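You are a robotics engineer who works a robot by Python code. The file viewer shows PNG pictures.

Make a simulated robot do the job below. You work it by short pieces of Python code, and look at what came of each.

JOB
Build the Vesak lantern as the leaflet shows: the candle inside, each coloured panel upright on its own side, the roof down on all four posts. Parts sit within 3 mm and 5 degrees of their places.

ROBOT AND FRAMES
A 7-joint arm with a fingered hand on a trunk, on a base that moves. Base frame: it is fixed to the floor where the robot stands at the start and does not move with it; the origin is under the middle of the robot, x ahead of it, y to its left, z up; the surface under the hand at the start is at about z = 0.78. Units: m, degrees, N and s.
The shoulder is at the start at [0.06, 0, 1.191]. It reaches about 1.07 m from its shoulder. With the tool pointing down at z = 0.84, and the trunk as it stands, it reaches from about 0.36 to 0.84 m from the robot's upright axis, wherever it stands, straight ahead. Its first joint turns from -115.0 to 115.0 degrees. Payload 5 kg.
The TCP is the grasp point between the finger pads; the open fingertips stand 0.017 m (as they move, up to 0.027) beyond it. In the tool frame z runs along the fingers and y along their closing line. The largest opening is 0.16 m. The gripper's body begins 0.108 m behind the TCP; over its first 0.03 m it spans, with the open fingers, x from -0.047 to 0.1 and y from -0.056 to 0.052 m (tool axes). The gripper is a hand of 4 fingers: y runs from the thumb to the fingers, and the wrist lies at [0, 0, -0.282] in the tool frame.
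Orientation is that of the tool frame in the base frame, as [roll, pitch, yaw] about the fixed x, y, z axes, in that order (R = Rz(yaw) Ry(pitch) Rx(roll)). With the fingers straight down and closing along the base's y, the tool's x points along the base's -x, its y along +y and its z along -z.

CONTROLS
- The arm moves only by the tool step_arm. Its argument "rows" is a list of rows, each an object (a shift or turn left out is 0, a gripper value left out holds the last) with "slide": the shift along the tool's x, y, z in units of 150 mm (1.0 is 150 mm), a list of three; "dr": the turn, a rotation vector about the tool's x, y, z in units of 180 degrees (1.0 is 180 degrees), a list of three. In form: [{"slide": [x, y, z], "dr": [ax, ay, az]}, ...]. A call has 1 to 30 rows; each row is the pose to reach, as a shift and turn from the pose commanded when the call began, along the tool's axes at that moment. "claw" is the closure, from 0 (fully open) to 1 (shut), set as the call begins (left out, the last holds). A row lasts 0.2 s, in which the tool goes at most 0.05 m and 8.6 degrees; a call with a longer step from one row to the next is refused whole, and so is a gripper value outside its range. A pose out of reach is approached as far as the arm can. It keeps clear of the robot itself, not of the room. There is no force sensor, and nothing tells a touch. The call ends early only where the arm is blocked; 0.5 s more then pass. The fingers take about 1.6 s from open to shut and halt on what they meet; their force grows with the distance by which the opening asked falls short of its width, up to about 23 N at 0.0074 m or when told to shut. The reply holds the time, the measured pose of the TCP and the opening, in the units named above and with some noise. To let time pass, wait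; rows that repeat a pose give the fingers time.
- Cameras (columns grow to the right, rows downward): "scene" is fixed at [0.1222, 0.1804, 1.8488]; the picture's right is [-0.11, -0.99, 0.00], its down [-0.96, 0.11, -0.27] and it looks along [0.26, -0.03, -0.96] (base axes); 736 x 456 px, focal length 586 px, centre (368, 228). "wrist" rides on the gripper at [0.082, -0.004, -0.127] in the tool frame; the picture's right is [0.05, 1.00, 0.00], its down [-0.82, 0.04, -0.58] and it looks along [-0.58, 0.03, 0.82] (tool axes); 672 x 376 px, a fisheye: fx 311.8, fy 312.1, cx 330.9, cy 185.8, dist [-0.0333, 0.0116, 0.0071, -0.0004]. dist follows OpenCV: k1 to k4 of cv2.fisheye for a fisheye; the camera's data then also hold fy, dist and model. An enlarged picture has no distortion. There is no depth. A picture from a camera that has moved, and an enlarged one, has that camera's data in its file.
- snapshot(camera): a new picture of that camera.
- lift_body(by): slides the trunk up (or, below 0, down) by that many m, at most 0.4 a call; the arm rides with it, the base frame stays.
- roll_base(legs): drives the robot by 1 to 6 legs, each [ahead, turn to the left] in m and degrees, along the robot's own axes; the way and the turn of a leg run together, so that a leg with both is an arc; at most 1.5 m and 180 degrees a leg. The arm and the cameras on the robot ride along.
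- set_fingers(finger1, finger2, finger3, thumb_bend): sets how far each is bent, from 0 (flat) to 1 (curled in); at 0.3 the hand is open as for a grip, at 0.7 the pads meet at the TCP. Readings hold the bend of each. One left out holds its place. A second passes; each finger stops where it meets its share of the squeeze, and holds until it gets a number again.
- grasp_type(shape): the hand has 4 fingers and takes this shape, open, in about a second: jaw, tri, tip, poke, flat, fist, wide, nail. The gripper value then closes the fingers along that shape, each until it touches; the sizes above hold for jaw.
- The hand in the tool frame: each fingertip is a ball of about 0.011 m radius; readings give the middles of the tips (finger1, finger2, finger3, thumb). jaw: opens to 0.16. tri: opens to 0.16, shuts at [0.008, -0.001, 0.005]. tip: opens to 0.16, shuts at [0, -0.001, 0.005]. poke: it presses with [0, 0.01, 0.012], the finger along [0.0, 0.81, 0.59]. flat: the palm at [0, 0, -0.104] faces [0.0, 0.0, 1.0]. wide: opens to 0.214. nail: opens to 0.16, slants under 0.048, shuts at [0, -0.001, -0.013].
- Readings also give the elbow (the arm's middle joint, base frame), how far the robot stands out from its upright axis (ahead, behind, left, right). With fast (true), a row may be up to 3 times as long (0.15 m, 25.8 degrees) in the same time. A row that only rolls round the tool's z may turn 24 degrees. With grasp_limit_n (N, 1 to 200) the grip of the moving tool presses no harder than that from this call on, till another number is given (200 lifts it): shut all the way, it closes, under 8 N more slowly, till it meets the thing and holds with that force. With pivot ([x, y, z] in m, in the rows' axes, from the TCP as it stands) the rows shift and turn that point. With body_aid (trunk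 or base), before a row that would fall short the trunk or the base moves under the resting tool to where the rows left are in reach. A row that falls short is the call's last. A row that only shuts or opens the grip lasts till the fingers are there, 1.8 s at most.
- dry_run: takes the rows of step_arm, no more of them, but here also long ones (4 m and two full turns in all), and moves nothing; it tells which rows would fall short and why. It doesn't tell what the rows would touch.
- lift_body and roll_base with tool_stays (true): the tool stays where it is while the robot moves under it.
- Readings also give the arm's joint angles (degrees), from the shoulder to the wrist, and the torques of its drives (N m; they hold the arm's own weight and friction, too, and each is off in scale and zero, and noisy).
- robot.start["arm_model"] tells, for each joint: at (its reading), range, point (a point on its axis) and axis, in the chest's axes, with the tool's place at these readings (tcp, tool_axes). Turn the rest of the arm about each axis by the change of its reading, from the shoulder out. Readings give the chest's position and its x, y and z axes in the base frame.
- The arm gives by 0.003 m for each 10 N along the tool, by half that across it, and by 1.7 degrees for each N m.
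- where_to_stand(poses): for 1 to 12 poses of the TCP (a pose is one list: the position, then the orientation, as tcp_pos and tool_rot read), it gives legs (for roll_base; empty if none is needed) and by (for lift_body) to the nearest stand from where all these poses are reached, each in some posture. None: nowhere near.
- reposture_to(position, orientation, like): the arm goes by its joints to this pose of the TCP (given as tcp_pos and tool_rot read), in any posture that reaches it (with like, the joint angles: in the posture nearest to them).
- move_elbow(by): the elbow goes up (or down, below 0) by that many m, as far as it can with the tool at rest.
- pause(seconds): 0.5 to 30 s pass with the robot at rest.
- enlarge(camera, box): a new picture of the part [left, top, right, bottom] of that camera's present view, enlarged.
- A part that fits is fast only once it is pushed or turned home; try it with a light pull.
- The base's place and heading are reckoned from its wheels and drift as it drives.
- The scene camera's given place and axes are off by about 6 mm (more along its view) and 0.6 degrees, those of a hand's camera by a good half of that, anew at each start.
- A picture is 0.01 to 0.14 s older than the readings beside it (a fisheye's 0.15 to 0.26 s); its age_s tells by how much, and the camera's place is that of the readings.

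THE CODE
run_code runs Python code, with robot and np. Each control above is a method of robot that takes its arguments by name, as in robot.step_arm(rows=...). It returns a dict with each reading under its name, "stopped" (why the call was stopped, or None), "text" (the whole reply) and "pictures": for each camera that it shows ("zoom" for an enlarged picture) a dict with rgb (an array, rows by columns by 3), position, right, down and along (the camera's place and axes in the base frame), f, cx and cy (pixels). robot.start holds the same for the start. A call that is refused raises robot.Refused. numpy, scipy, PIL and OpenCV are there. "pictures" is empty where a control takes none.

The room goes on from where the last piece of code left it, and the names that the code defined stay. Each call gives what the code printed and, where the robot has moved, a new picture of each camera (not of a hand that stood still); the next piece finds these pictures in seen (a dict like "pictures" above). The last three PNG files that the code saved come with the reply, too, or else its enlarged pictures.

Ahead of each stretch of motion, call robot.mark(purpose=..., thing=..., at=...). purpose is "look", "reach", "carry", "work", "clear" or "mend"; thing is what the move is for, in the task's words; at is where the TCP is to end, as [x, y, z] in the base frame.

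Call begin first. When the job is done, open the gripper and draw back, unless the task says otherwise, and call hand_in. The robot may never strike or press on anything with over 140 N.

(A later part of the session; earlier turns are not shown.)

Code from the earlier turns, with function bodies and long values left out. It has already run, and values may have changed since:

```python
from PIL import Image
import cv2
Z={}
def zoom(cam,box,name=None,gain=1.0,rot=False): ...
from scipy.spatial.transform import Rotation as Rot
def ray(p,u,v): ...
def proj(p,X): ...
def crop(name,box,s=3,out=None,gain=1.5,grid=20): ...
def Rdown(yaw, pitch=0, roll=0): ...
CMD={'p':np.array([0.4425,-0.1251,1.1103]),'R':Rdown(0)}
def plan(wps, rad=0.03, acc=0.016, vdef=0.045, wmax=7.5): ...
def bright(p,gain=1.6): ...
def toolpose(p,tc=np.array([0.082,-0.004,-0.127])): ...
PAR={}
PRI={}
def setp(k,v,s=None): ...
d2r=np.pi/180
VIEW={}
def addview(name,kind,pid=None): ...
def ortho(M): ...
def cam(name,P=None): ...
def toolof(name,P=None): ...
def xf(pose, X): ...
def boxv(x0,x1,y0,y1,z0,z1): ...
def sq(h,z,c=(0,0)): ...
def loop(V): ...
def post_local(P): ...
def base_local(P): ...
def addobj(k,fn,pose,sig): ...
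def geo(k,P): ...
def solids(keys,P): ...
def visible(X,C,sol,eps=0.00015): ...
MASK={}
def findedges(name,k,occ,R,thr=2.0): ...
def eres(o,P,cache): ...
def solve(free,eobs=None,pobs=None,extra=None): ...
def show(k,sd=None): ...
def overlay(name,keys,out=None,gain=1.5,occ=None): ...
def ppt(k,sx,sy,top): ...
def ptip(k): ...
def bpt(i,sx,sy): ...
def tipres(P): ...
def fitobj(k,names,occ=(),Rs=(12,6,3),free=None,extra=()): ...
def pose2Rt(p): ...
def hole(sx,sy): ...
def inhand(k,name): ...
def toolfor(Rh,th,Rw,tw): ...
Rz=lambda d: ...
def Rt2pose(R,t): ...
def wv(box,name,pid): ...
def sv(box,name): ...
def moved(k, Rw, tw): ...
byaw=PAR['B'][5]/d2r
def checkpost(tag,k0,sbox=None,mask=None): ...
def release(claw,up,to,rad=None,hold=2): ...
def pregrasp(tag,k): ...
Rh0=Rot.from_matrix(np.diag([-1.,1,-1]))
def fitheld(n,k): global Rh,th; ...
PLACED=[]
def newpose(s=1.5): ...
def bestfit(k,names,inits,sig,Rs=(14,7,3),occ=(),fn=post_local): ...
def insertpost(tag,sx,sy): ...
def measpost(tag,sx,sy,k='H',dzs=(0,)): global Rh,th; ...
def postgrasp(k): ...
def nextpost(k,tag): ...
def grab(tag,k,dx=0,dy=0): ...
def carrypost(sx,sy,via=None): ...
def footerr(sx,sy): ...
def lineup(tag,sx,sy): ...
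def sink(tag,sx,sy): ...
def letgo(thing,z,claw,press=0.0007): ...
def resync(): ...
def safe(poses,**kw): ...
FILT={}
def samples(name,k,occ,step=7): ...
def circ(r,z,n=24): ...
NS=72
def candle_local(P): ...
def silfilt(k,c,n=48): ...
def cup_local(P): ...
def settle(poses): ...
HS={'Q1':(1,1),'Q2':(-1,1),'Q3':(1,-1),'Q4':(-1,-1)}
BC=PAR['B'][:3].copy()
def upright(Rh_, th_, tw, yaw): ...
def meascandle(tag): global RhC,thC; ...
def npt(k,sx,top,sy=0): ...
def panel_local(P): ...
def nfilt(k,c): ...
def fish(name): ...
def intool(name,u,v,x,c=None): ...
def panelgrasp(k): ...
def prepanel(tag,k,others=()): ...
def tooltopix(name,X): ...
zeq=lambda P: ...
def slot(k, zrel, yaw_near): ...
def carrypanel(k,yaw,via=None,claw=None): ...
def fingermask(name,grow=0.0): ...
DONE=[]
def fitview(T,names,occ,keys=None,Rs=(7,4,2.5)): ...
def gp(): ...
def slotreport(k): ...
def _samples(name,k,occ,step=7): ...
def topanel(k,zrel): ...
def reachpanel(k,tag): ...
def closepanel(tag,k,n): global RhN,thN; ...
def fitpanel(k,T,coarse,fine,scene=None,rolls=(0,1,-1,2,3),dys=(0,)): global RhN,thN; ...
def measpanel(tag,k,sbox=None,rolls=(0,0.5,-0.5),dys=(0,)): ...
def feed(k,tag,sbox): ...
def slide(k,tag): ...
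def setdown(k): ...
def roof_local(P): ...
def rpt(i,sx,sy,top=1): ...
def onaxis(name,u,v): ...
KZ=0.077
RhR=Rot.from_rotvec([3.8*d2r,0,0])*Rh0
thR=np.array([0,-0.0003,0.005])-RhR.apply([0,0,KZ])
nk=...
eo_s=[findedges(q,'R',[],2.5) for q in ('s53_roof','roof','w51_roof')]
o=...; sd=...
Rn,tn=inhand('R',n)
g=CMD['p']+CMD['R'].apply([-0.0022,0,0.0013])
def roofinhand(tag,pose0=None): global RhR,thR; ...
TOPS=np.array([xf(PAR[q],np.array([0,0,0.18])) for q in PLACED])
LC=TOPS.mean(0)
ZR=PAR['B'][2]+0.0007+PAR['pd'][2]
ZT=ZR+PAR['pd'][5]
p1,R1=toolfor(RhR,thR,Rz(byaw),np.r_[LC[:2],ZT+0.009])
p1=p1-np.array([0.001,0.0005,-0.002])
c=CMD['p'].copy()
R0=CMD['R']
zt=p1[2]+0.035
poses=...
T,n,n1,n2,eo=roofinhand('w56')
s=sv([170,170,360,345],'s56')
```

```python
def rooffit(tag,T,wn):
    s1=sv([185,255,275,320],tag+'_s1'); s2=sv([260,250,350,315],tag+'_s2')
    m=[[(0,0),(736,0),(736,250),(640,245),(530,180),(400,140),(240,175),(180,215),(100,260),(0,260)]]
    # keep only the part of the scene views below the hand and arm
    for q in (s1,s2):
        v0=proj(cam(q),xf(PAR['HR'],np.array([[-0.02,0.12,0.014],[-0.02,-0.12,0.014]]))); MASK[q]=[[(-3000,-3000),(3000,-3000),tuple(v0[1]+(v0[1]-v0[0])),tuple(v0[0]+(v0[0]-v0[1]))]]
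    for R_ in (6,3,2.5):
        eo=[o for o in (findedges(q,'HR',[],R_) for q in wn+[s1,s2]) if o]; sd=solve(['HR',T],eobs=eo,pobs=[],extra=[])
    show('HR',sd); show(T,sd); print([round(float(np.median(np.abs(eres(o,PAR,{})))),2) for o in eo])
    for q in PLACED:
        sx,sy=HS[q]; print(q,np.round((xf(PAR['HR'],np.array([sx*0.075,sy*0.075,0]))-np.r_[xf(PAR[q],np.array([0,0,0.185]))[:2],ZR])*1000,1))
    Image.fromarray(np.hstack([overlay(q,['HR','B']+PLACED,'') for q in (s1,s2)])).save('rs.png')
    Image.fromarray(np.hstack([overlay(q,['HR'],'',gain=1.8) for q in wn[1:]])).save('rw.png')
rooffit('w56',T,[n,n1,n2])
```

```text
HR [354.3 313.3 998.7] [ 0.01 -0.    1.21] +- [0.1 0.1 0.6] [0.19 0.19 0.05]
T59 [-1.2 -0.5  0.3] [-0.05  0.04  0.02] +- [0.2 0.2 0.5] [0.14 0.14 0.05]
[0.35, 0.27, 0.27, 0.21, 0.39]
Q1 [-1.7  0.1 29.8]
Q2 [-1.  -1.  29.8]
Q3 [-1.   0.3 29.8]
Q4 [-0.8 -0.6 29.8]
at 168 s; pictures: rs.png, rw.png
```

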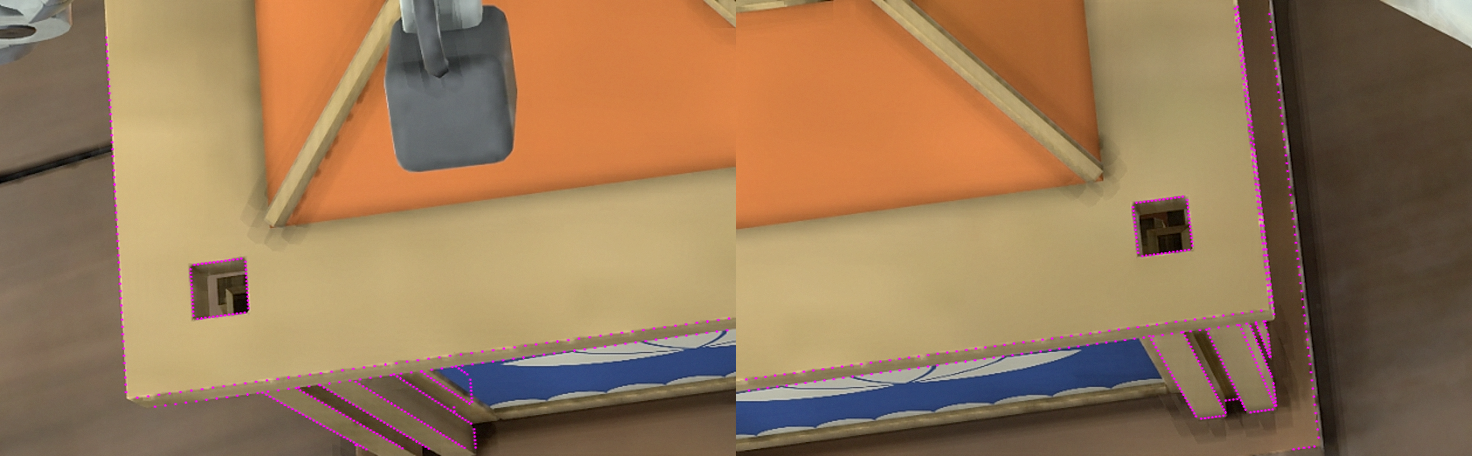

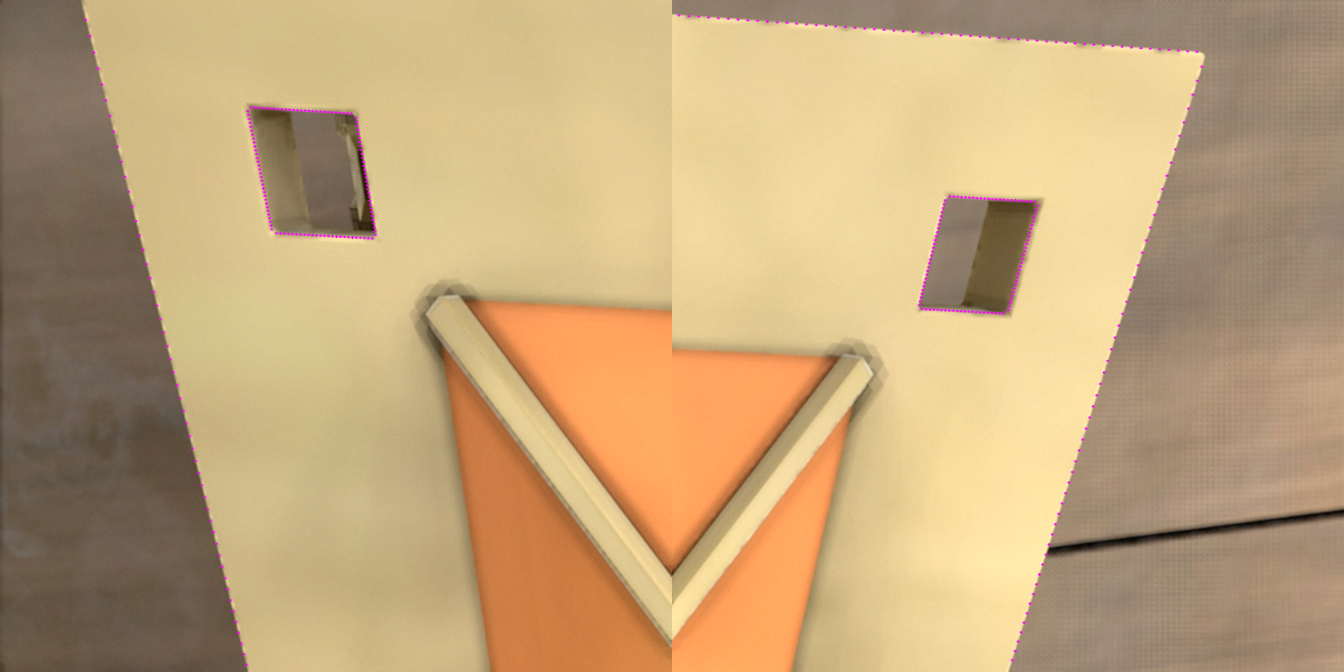

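```python
pe,Re=moved('HR',Rz(byaw),np.r_[LC[:2],ZR])
r=safe(settle([(pe+[0,0,z],Re) for z in (0.028,0.025,0.022,0.019,0.016,0.013)]))
T,n,n1,n2,eo=roofinhand('w57'); rooffit('w57',T,[n,n1,n2])
```

```text
t 169.9 stopped None tcp [0.3565 0.3134 1.0612] rot [176.3, 0.2, -179.1] | meas-cmd mm [ 0.2  1.2 -0.9] deg [ 0.08 -0.11  0.31]
  w 0.0188 bend [0.24, 0.66, 0.24, 0.65] tips [[0.0298, 0.0978, 0.0037], [-0.0003, 0.0187, 0.0065], [-0.0298, 0.0979, 0.0043], [-0.0008, -0.0219, 0.004]] 
  q [-22.5, 9.0, 23.9, 122.6, -15.9, 54.2, -58.2] tau [-0.85, -14.85, 0.69, -10.36, 0.38, -0.01, -0.05] chest [0.0004, -0.0004, 1.1941]
inliers 203 of 204
edges [(204, 0.36), (118, 0.27), (157, 0.22)]
HR [356.2 312.4 981. ] [-0.06  0.42  1.11] +- [0.  0.1 0.2] [0.17 0.15 0.02]
knob in tool [0.6665 1.0609 3.2158] [ 3.5729  0.4735 -0.1227]
HR [355.3 313.4 982.1] [-0.05  0.48  1.06] +- [0.1 0.1 0.6] [0.18 0.19 0.05]
T60 [-0.8  1.   1.1] [ 0.03  0.05 -0.05] +- [0.2 0.2 0.5] [0.14 0.14 0.05]
[0.34, 0.3, 0.24, 0.18, 0.38]
Q1 [-0.4  0.  12.6]
Q2 [ 0.2 -0.6 13.8]
Q3 [-0.2  0.3 12.7]
Q4 [ 0.  -0.3 13.9]
at 170 s; pictures: scene, wrist, w57_o.png, rs.png, rw.png
```

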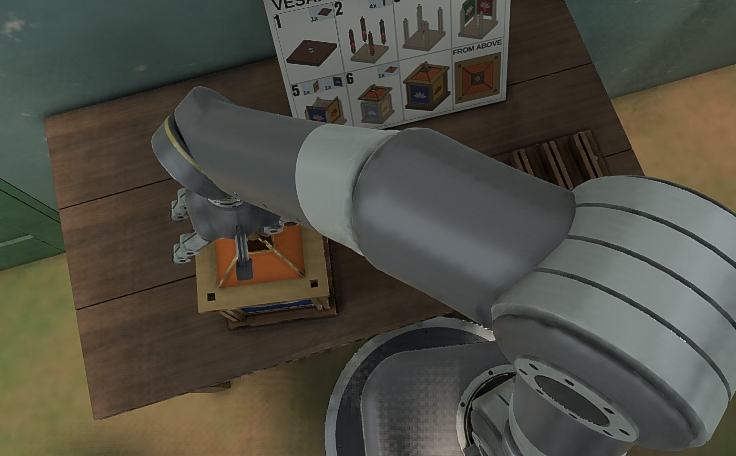

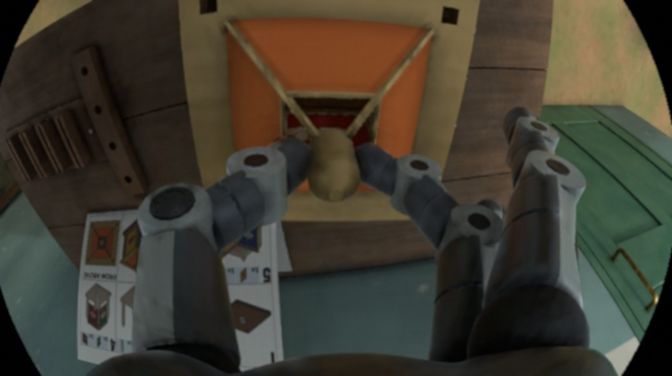

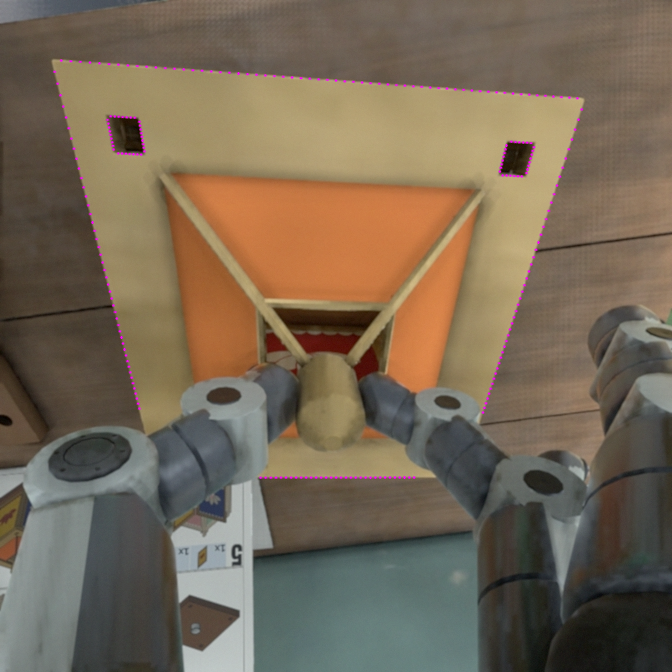

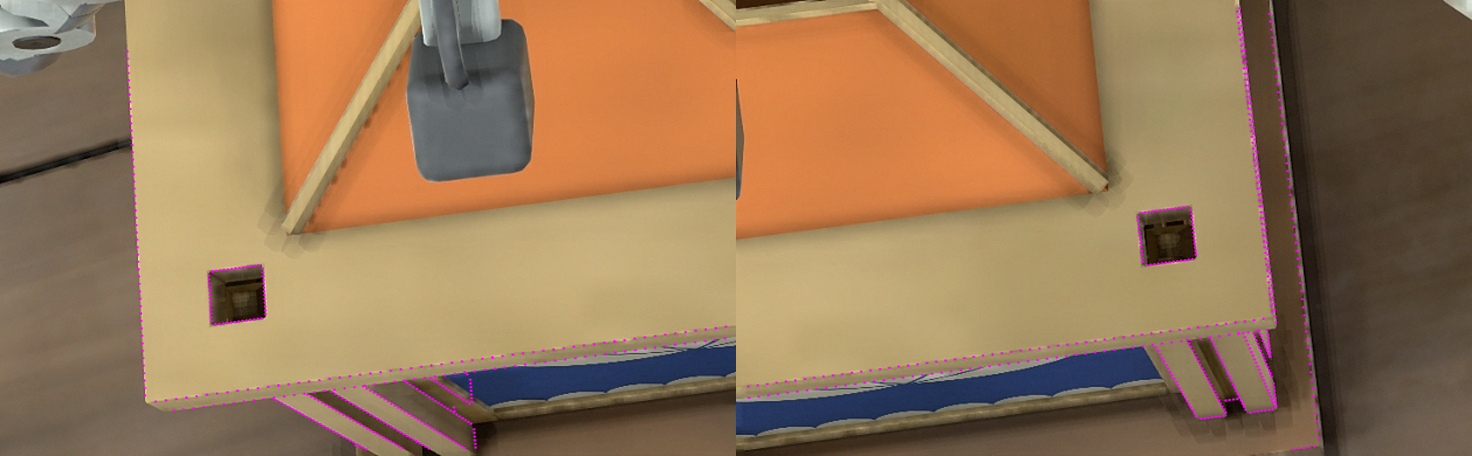

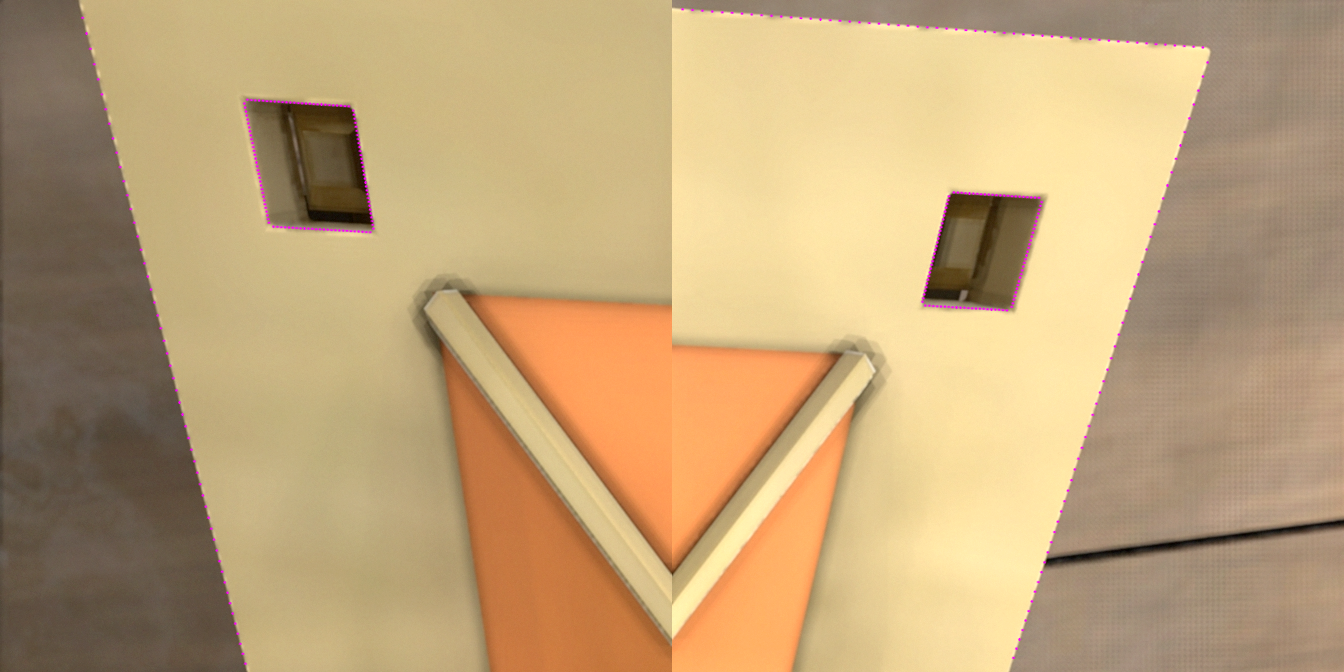

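```python
c=CMD['p'].copy()
r=safe(settle([(c+[0,0,-z],CMD['R']) for z in (0.003,0.006,0.009,0.012,0.0137)]))
T,n,n1,n2,eo=roofinhand('w58'); rooffit('w58',T,[n,n1,n2])
```

```text
t 171.2 stopped None tcp [0.356 0.313 1.051] rot [176.3, 0.3, -179.1] | meas-cmd mm [-0.3  0.8  2.6] deg [ 0.08 -0.21  0.31]
  w 0.0189 bend [0.24, 0.66, 0.24, 0.65] tips [[0.0298, 0.0978, 0.0037], [-0.0003, 0.0187, 0.0065], [-0.0298, 0.0979, 0.0043], [-0.0003, -0.0212, 0.0044]] 
  q [-22.7, 10.1, 23.8, 123.2, -16.0, 52.1, -57.1] tau [-0.37, -13.46, 0.95, -8.18, 0.34, -0.02, -0.15] chest [0.0, -0.0007, 1.1942]
inliers 193 of 203
edges [(203, 0.32), (115, 0.35), (120, 1.15)]
HR [356.8 312.2 971.4] [-0.13 -0.18  1.1 ] +- [0.  0.1 0.2] [0.19 0.16 0.03]
knob in tool [1.3314 1.4379 2.7133] [ 3.8974  0.0094 -0.1415]
HR [356.  313.1 972. ] [ 0.2  -0.07  1.12] +- [0.1 0.1 0.6] [0.2  0.2  0.06]
T61 [-0.7  0.9  0.6] [0.08 0.04 0.02] +- [0.2 0.2 0.6] [0.14 0.14 0.06]
[0.41, 0.22, 0.53, 0.32, 0.62]
Q1 [ 0.1 -0.2  3.4]
Q2 [ 0.8 -1.   3.2]
Q3 [0.6 0.1 2.9]
Q4 [ 0.8 -0.7  2.7]
at 171 s; pictures: scene, wrist, w58_o.png, rs.png, rw.png
```

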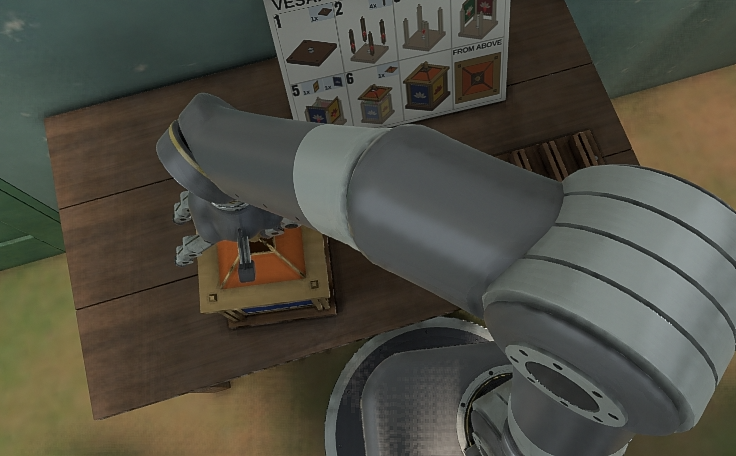

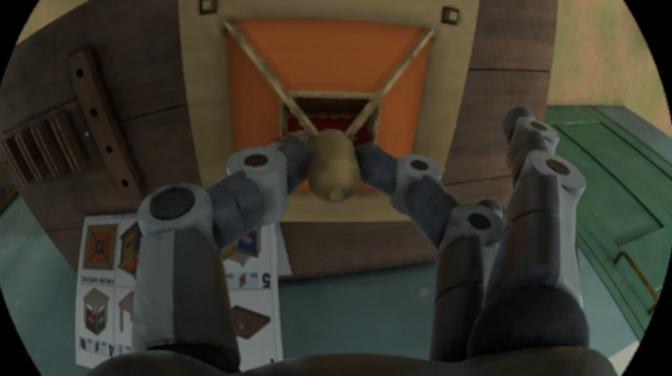

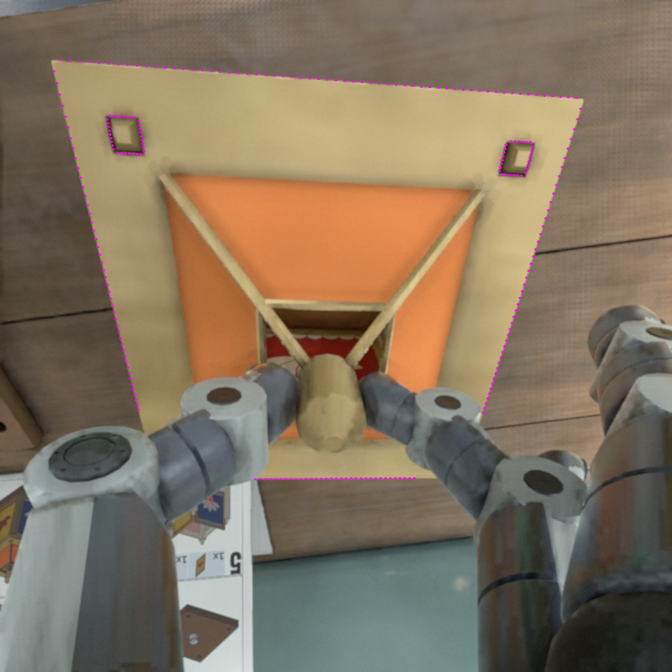

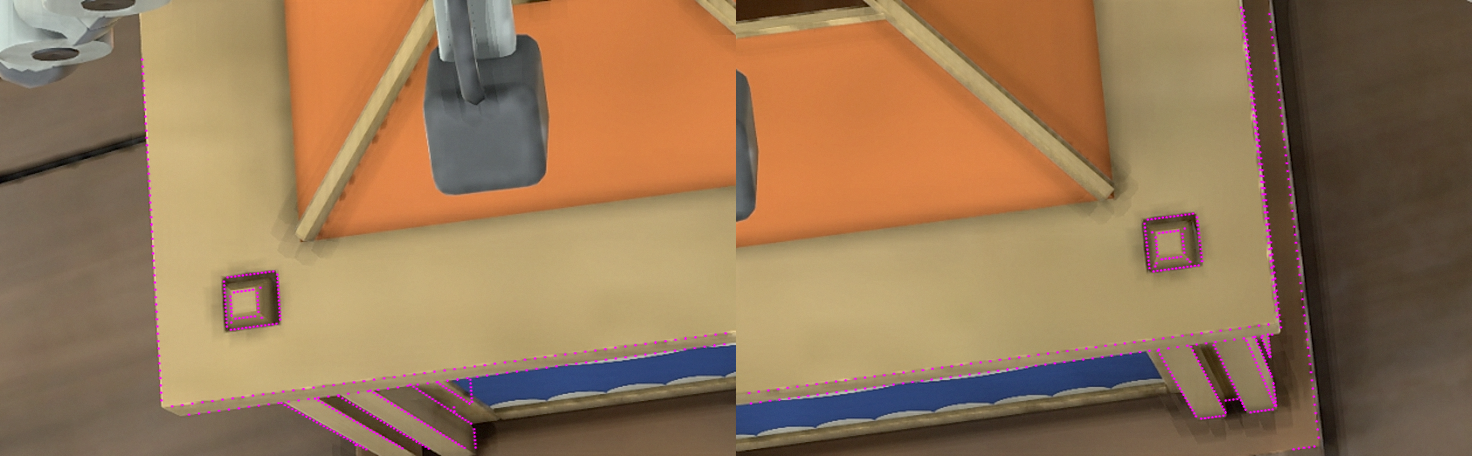

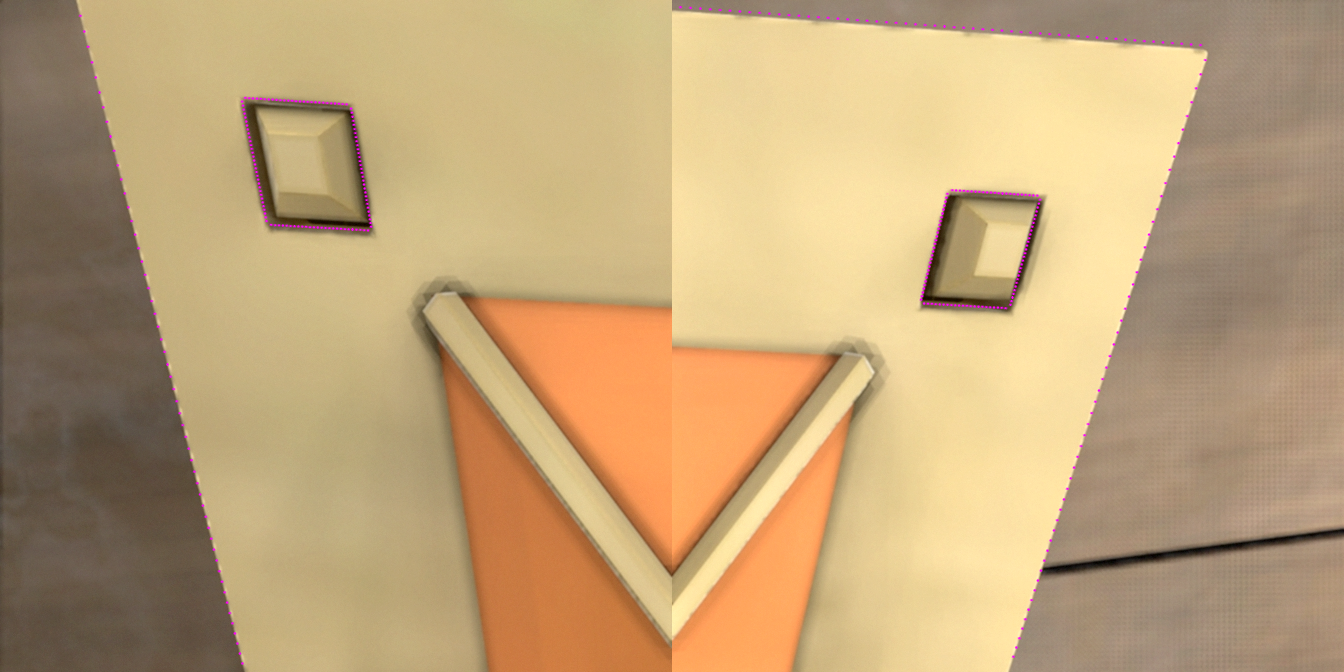

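```python
HR58=PAR['HR'].copy()
T56=VIEW['w56'][1]
addobj('HR6',roof_local,[0.3543,0.3133,0.9987,0,0,1.21*d2r],[.002,.002,.002,.01,.01,.01]); sd,eo=fitobj('HR6',['w56','w56_l','w56_r'],Rs=(4,2.5)); show('HR6',sd)
R6,t6=pose2Rt(PAR['HR6'])
def depth(name,u,v,y):
    c=cam(name); o=R6.inv().apply(c['position']-t6); d=R6.inv().apply(ray(c,u,v)); return (o+d*(y-o[1])/d[1])*1000
yw=PAR['rd'][1]+PAR['rd'][2]
print('left hole top',depth('w56_l',260,168,-yw),'bottom',depth('w56_l',300,168,-yw))
print('right hole top',depth('w56_r',1025-672,258,yw),'bottom',depth('w56_r',976-672,255,yw))
crop('w56_l',[230,90,400,250],4,'h1.png',gain=1.8); crop('w56_r',[230,180,390,330],4,'h2.png',gain=1.8)
zoom('scene',[420,55,475,100],'leaf_final',1.8)
```

```text
edges [(203, 0.35), (114, 0.25), (162, 0.24)]
HR6 [354.3 313.2 998.7] [ 0.06 -0.01  1.21] +- [0.  0.1 0.2] [0.16 0.14 0.02]
left hole top [-75.1122 -80.4285  13.2098] bottom [-75.0807 -80.4285   0.4632]
right hole top [-74.9356  80.4285  14.2482] bottom [-74.6699  80.4285   0.9274]
at 171 s; pictures: h1.png, h2.png, leaf_final.png
```

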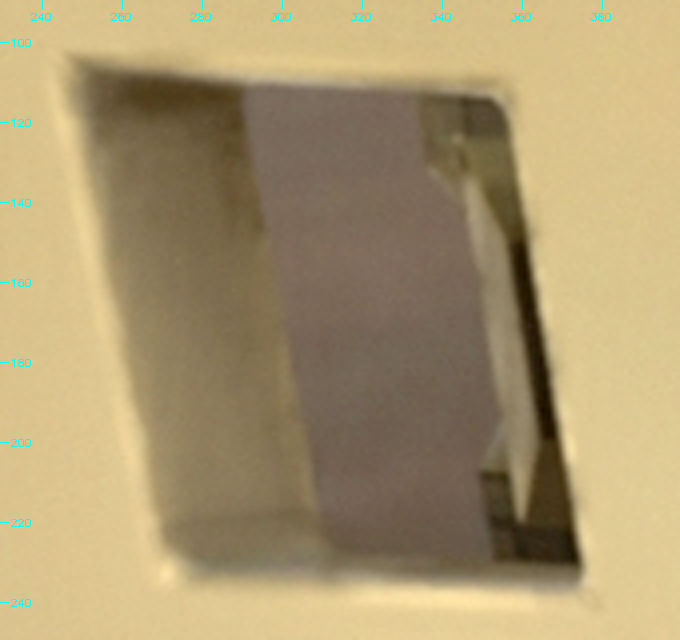

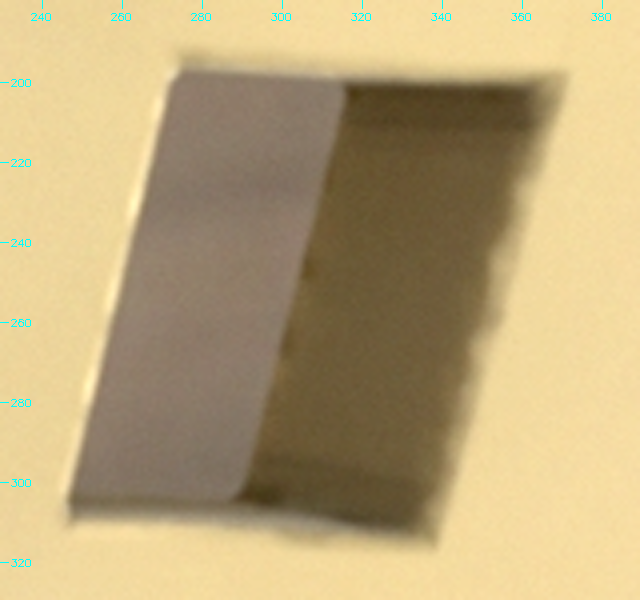

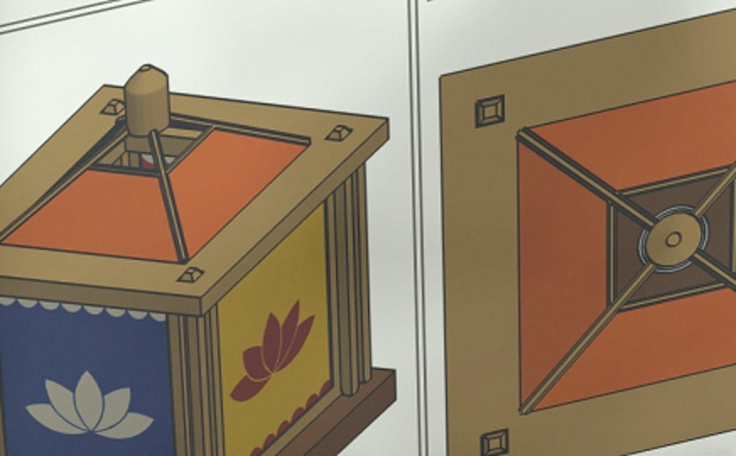

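```python
c=CMD['p'].copy();R0=CMD['R']; end=np.array([0.36,0.04,1.08])
robot.mark(purpose='clear',thing='roof',at=[float(x) for x in end])
poses=[(c+[0,0,0.0025],R0),(c+[0,0,0.003],R0),(c+[0,0,0.003],R0)]
CMD['p']=c+[0,0,0.003]; rest=plan([(c+[0,0,0.085],R0,0.03),((0.36,0.16,1.12),Rdown(10)),(end,Rdown(20))],rad=[0.035,0.04],acc=0.012); CMD['p']=c
r=safe(settle(poses+rest),claw=0.0)
```

```text
t 175.0 stopped None tcp [0.3609 0.0414 1.0801] rot [179.7, 0.1, -160.1] | meas-cmd mm [0.9 1.4 0.1] deg [ 0.32  0.01 -0.1 ]
  w 0.1597 bend [0.02, 0.3, 0.02, 0.3] tips [[0.0303, 0.1245, -0.0152], [0.0002, 0.0905, 0.0056], [-0.0302, 0.124, -0.0148], [-0.0007, -0.093, 0.0041]] 
  q [-6.5, -9.3, 1.0, 138.9, -15.3, 59.1, -118.6] tau [-0.7, -7.5, 0.42, -9.59, 0.34, 0.39, -0.1] chest [0.0003, -0.0005, 1.1941]
at 175 s; pictures: scene, wrist
```

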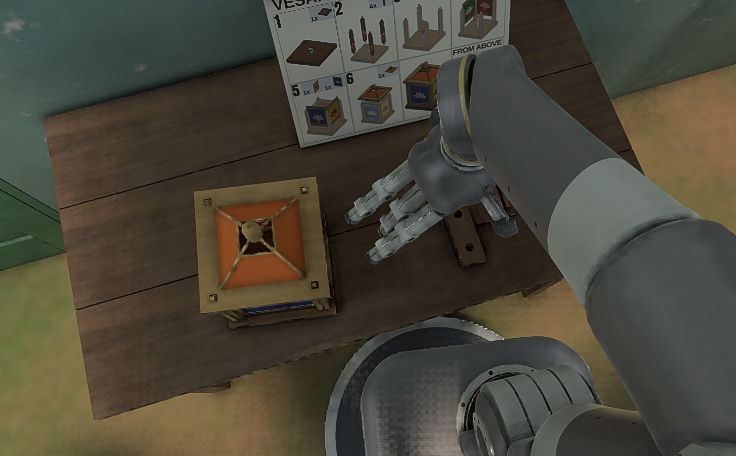

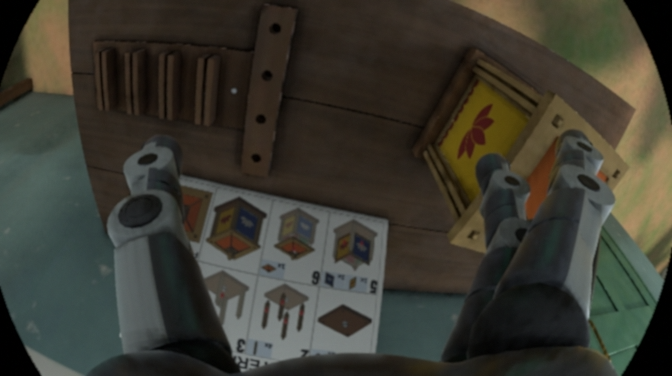

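```python
T=newpose(); n=wv([405,35,640,260],'w59',T); n1=wv([500,70,590,150],'w59_a',T); n2=wv([435,190,500,260],'w59_b',T); n3=wv([405,40,560,220],'w59_c',T)
s=sv([170,168,360,340],'s59'); s1=sv([185,170,275,235],'s59_1'); s2=sv([255,165,345,230],'s59_2'); s3=sv([185,265,290,335],'s59_3'); s4=sv([255,258,350,325],'s59_4')
for q in (n,n1,n2,n3): fingermask(q)
PAR['HR']=HR58.copy(); PRI['HR']=(HR58.copy(),np.array([.005,.005,.005,.03,.03,.03]))
ALL=['B','HR']+PLACED+DONE
for R_ in (6,3,2.5):
    eo=[o for o in (findedges(q,k,ALL,R_) for q in (n,n3) for k in ['B','Q3','Q4','Dyellow']) if o]; sd=solve([T],eobs=eo,pobs=[],extra=[])
show(T,sd)
for R_ in (8,4,2.5):
    er=[o for o in (findedges(q,'HR',ALL,R_) for q in (n,n1,n2,s,s1,s2,s3,s4)) if o]; sd=solve(['HR',T],eobs=eo+er,pobs=[],extra=[])
show('HR',sd); show(T,sd); print('roof bottom over shoulders mm',(PAR['HR'][2]-ZR)*1000,'centre off',(PAR['HR'][:2]-BC[:2])*1000)
overlay(n,ALL); overlay(s,ALL)
Image.fromarray(np.hstack([bright(Z[q],1.6) for q in (n1,n2)])).save('tips.png')
```

```text
T62 [-0.1  1.7 -2. ] [-0.17 -0.09  0.02] +- [0.3 0.4 0.3] [0.07 0.04 0.08]
HR [355.6 313.1 971. ] [ 0.46 -0.11  1.1 ] +- [0.1 0.1 0.2] [0.1  0.08 0.03]
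T62 [-0.2  1.7 -1.8] [-0.19 -0.13  0.04] +- [0.3 0.2 0.3] [0.05 0.04 0.06]
roof bottom over shoulders mm 2.046538754720051 centre off [ 0.2003 -0.1884]
at 175 s; pictures: w59_o.png, s59_o.png, tips.png
```

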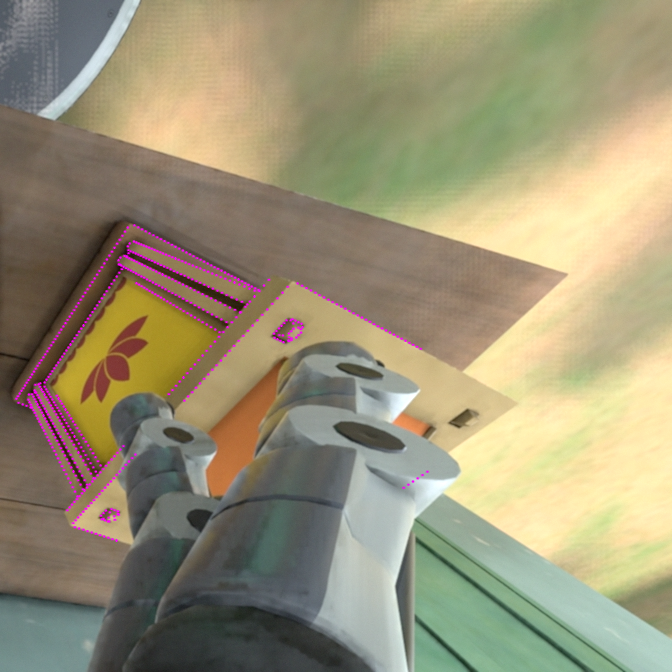

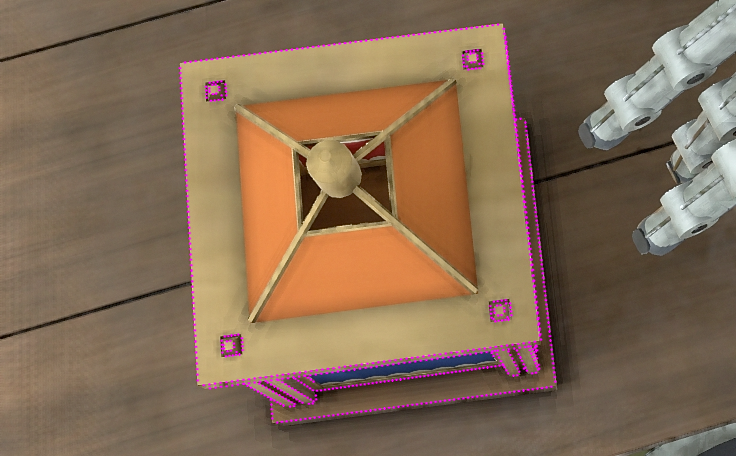

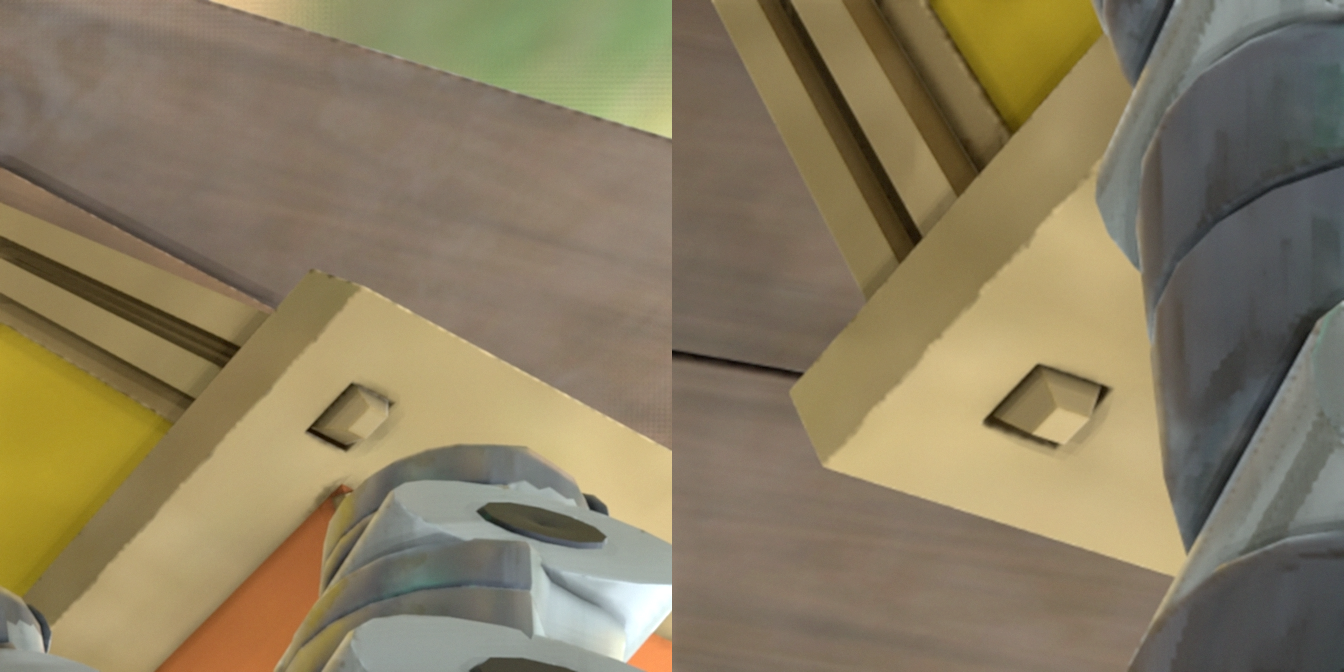

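```python
wv([540,105,575,138],'w59_t4',T); wv([458,220,490,250],'w59_t3',T); wv([600,150,632,185],'w59_t2',T)
ims=[]
for q,k in (('w59_t4','Q4'),('w59_t3','Q3'),('w59_t2','Q2')):
    im=bright(Z[q],1.6); c=cam(q); sx,sy=HS[k]
    for u,v in proj(c,xf(PAR['HR'],sq(PAR['rd'][2],PAR['rd'][3],(sx*0.075,sy*0.075)))): cv2.circle(im,(int(u),int(v)),2,(255,0,255),-1)
    for u,v in proj(c,xf(PAR[k],sq(PAR['pd'][6],PAR['pd'][2]+PAR['pd'][5]))): cv2.circle(im,(int(u),int(v)),2,(255,0,0),-1)
    ims.append(im)
Image.fromarray(np.hstack(ims[:2])).save('t1.png'); Image.fromarray(ims[2]).save('t2.png')
Rr,tr=pose2Rt(PAR['HR'])
def onvert(name,u,v,xy):
    c=cam(name); o=Rr.inv().apply(c['position']-tr); d=Rr.inv().apply(ray(c,u,v)); s=np.dot(np.array(xy)-o[:2],d[:2])/np.dot(d[:2],d[:2]); return (o+s*d)*1000
B_=PAR['rd'][0]
print('corner far right top',onvert('w59_b',824-672,465,(B_,-B_)),'bottom',onvert('w59_b',790-672,393,(B_,-B_)))
print('corner near right top',onvert('w59_a',360,286,(-B_,-B_)),'bottom',onvert('w59_a',313,269,(-B_,-B_)))
```

```text
corner far right top [ 94.6221 -94.6539  13.5067] bottom [ 94.79   -94.7909   0.2932]
corner near right top [-94.253  -94.7373  13.2874] bottom [-94.3477 -94.7471   0.7709]
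at 175 s; pictures: t1.png, t2.png
```

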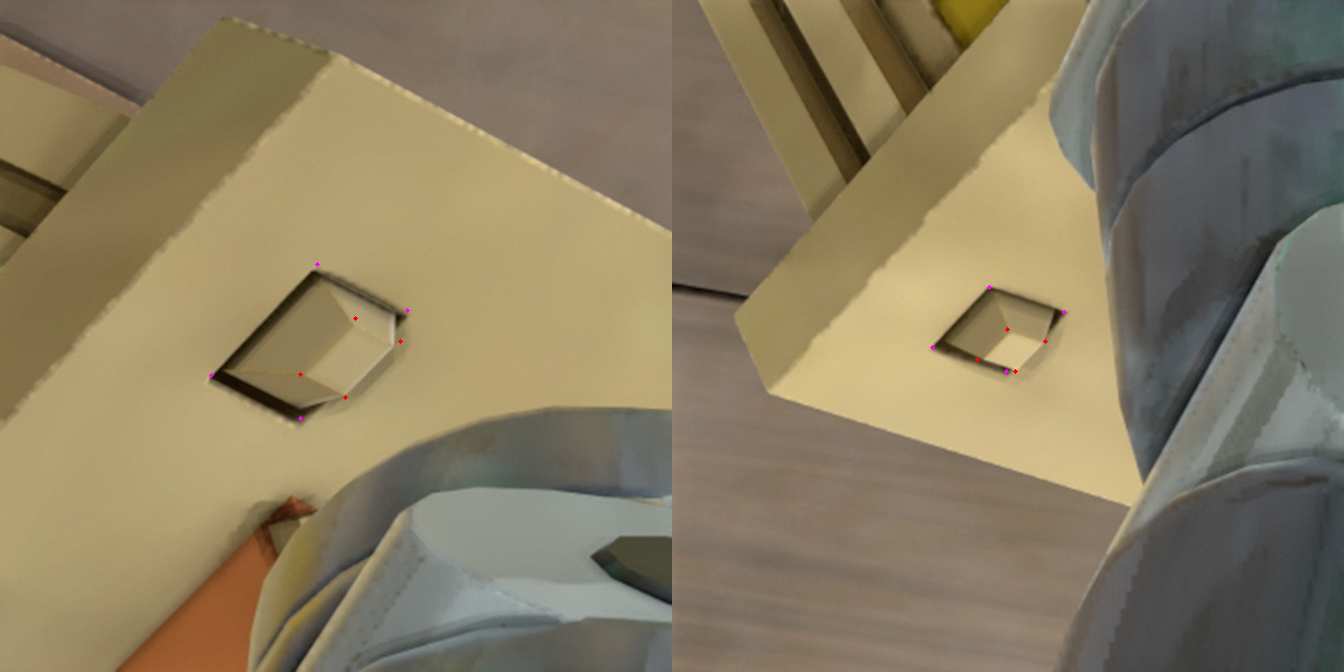

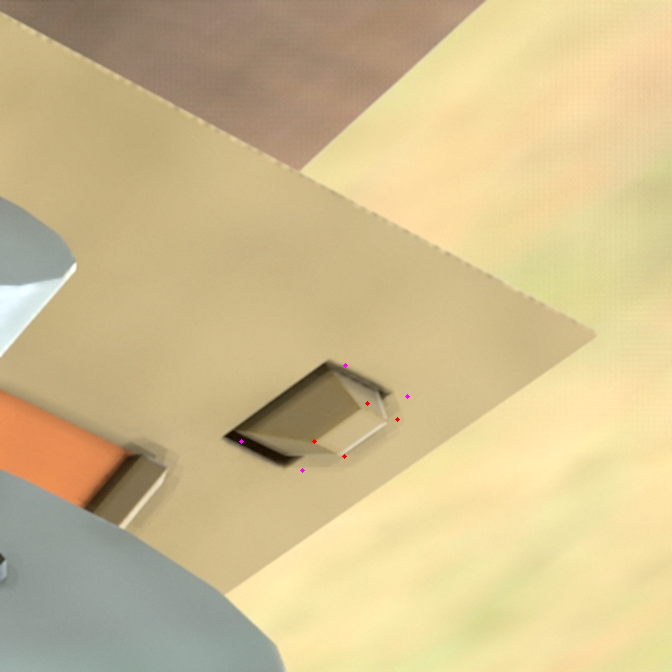

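```python
addobj('CF',candle_local,np.r_[BC+[0,0,0.001],0,0,0],[.003,.003,.003,.05,.05,1e-5])
FILT_old=FILT[candle_local]
def cf(k,c):
    m=FILT_old(k,c); m[NS+24:]=False; return m
FILT[candle_local]=cf
sd,eo=fitobj('CF',['s54','s49','w51_w','w52a_w','w52b_w','w53_w','w38_w'],Rs=(4,2.5)); show('CF',sd); print('candle foot off',(PAR['CF'][:3]-BC)*1000)
for k,vs in (('Dgreen',['s54','s49','w53_w']),('Dred',['s49','s44','w53_w']),('Dyellow',['s49','w59_c','w53_w']),('Dblue',['s54'])):
    p0=PAR[k].copy(); sd,eo=fitobj(k,vs,occ=['B']+PLACED+[d for d in DONE if d!='Dblue']+(['HR'] if False else []),Rs=(3,2.5)); print(k,np.round((PAR[k][:3]-p0[:3])*1000,1),np.round((PAR[k][3:]-p0[3:])/d2r,2))
a=bright(Z['s0'],1.3); b=bright(robot.snapshot(camera='scene')['pictures']['scene'],1.3)
Image.fromarray(np.vstack([a,b])).save('before_after.png'); overlay('s54',['CF']+DONE)
```

```text
edges [(17, 0.09), (8, 0.13), (4, 0.43), (4, 0.52), (4, 1.03), (25, 0.37), (22, 0.22)]
CF [353.9 313.1 801.4] [-0.67  1.18 -0.  ] +- [0.5 0.4 0.5] [0.38 0.48 0.  ]
candle foot off [-1.4761 -0.244   2.5826]
edges [(140, 0.3), (130, 0.27), (87, 0.24)]
Dgreen [-0.1  1.1 -0.2] [-0.05  0.05  0.05]
edges [(113, 0.33), (113, 0.23), (31, 0.26)]
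Dred [ 0.2  0.3 -0.7] [-0.07 -0.09 -0.12]
edges [(125, 0.45), (110, 0.57), (142, 0.47)]
Dyellow [-0.7 -0.5  1. ] [-0.14  0.02  0.11]
edges [(124, 0.16)]
Dblue [ 0.1 -0.  -0.1] [-0.08 -0.05 -0.24]
at 175 s; pictures: before_after.png, s54_o.png
```

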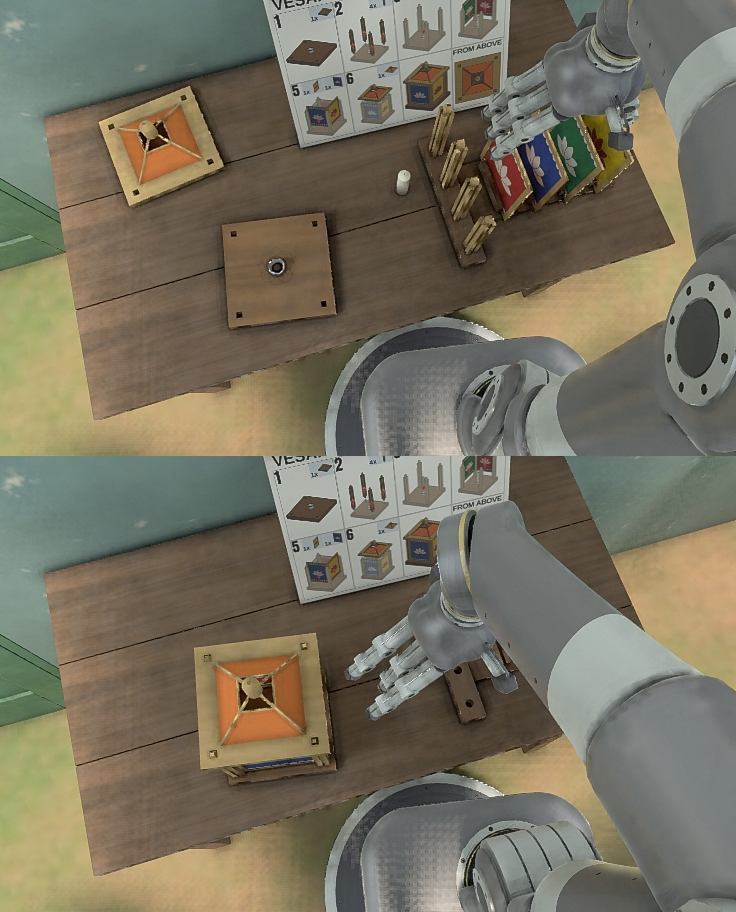

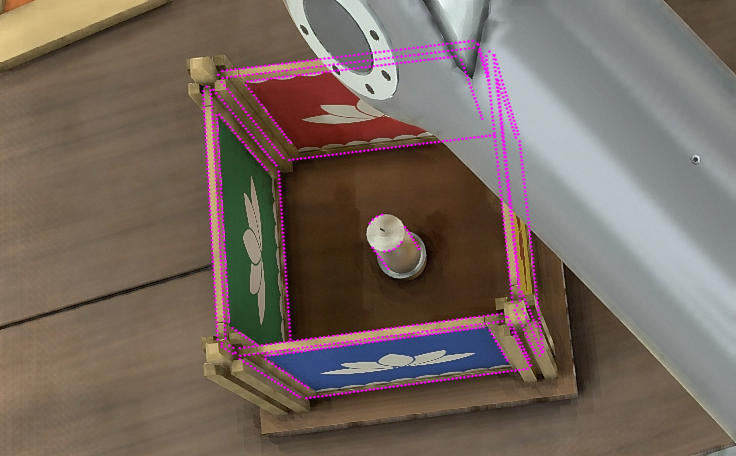

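Request:
hand_in()

```text
Handed in.
```

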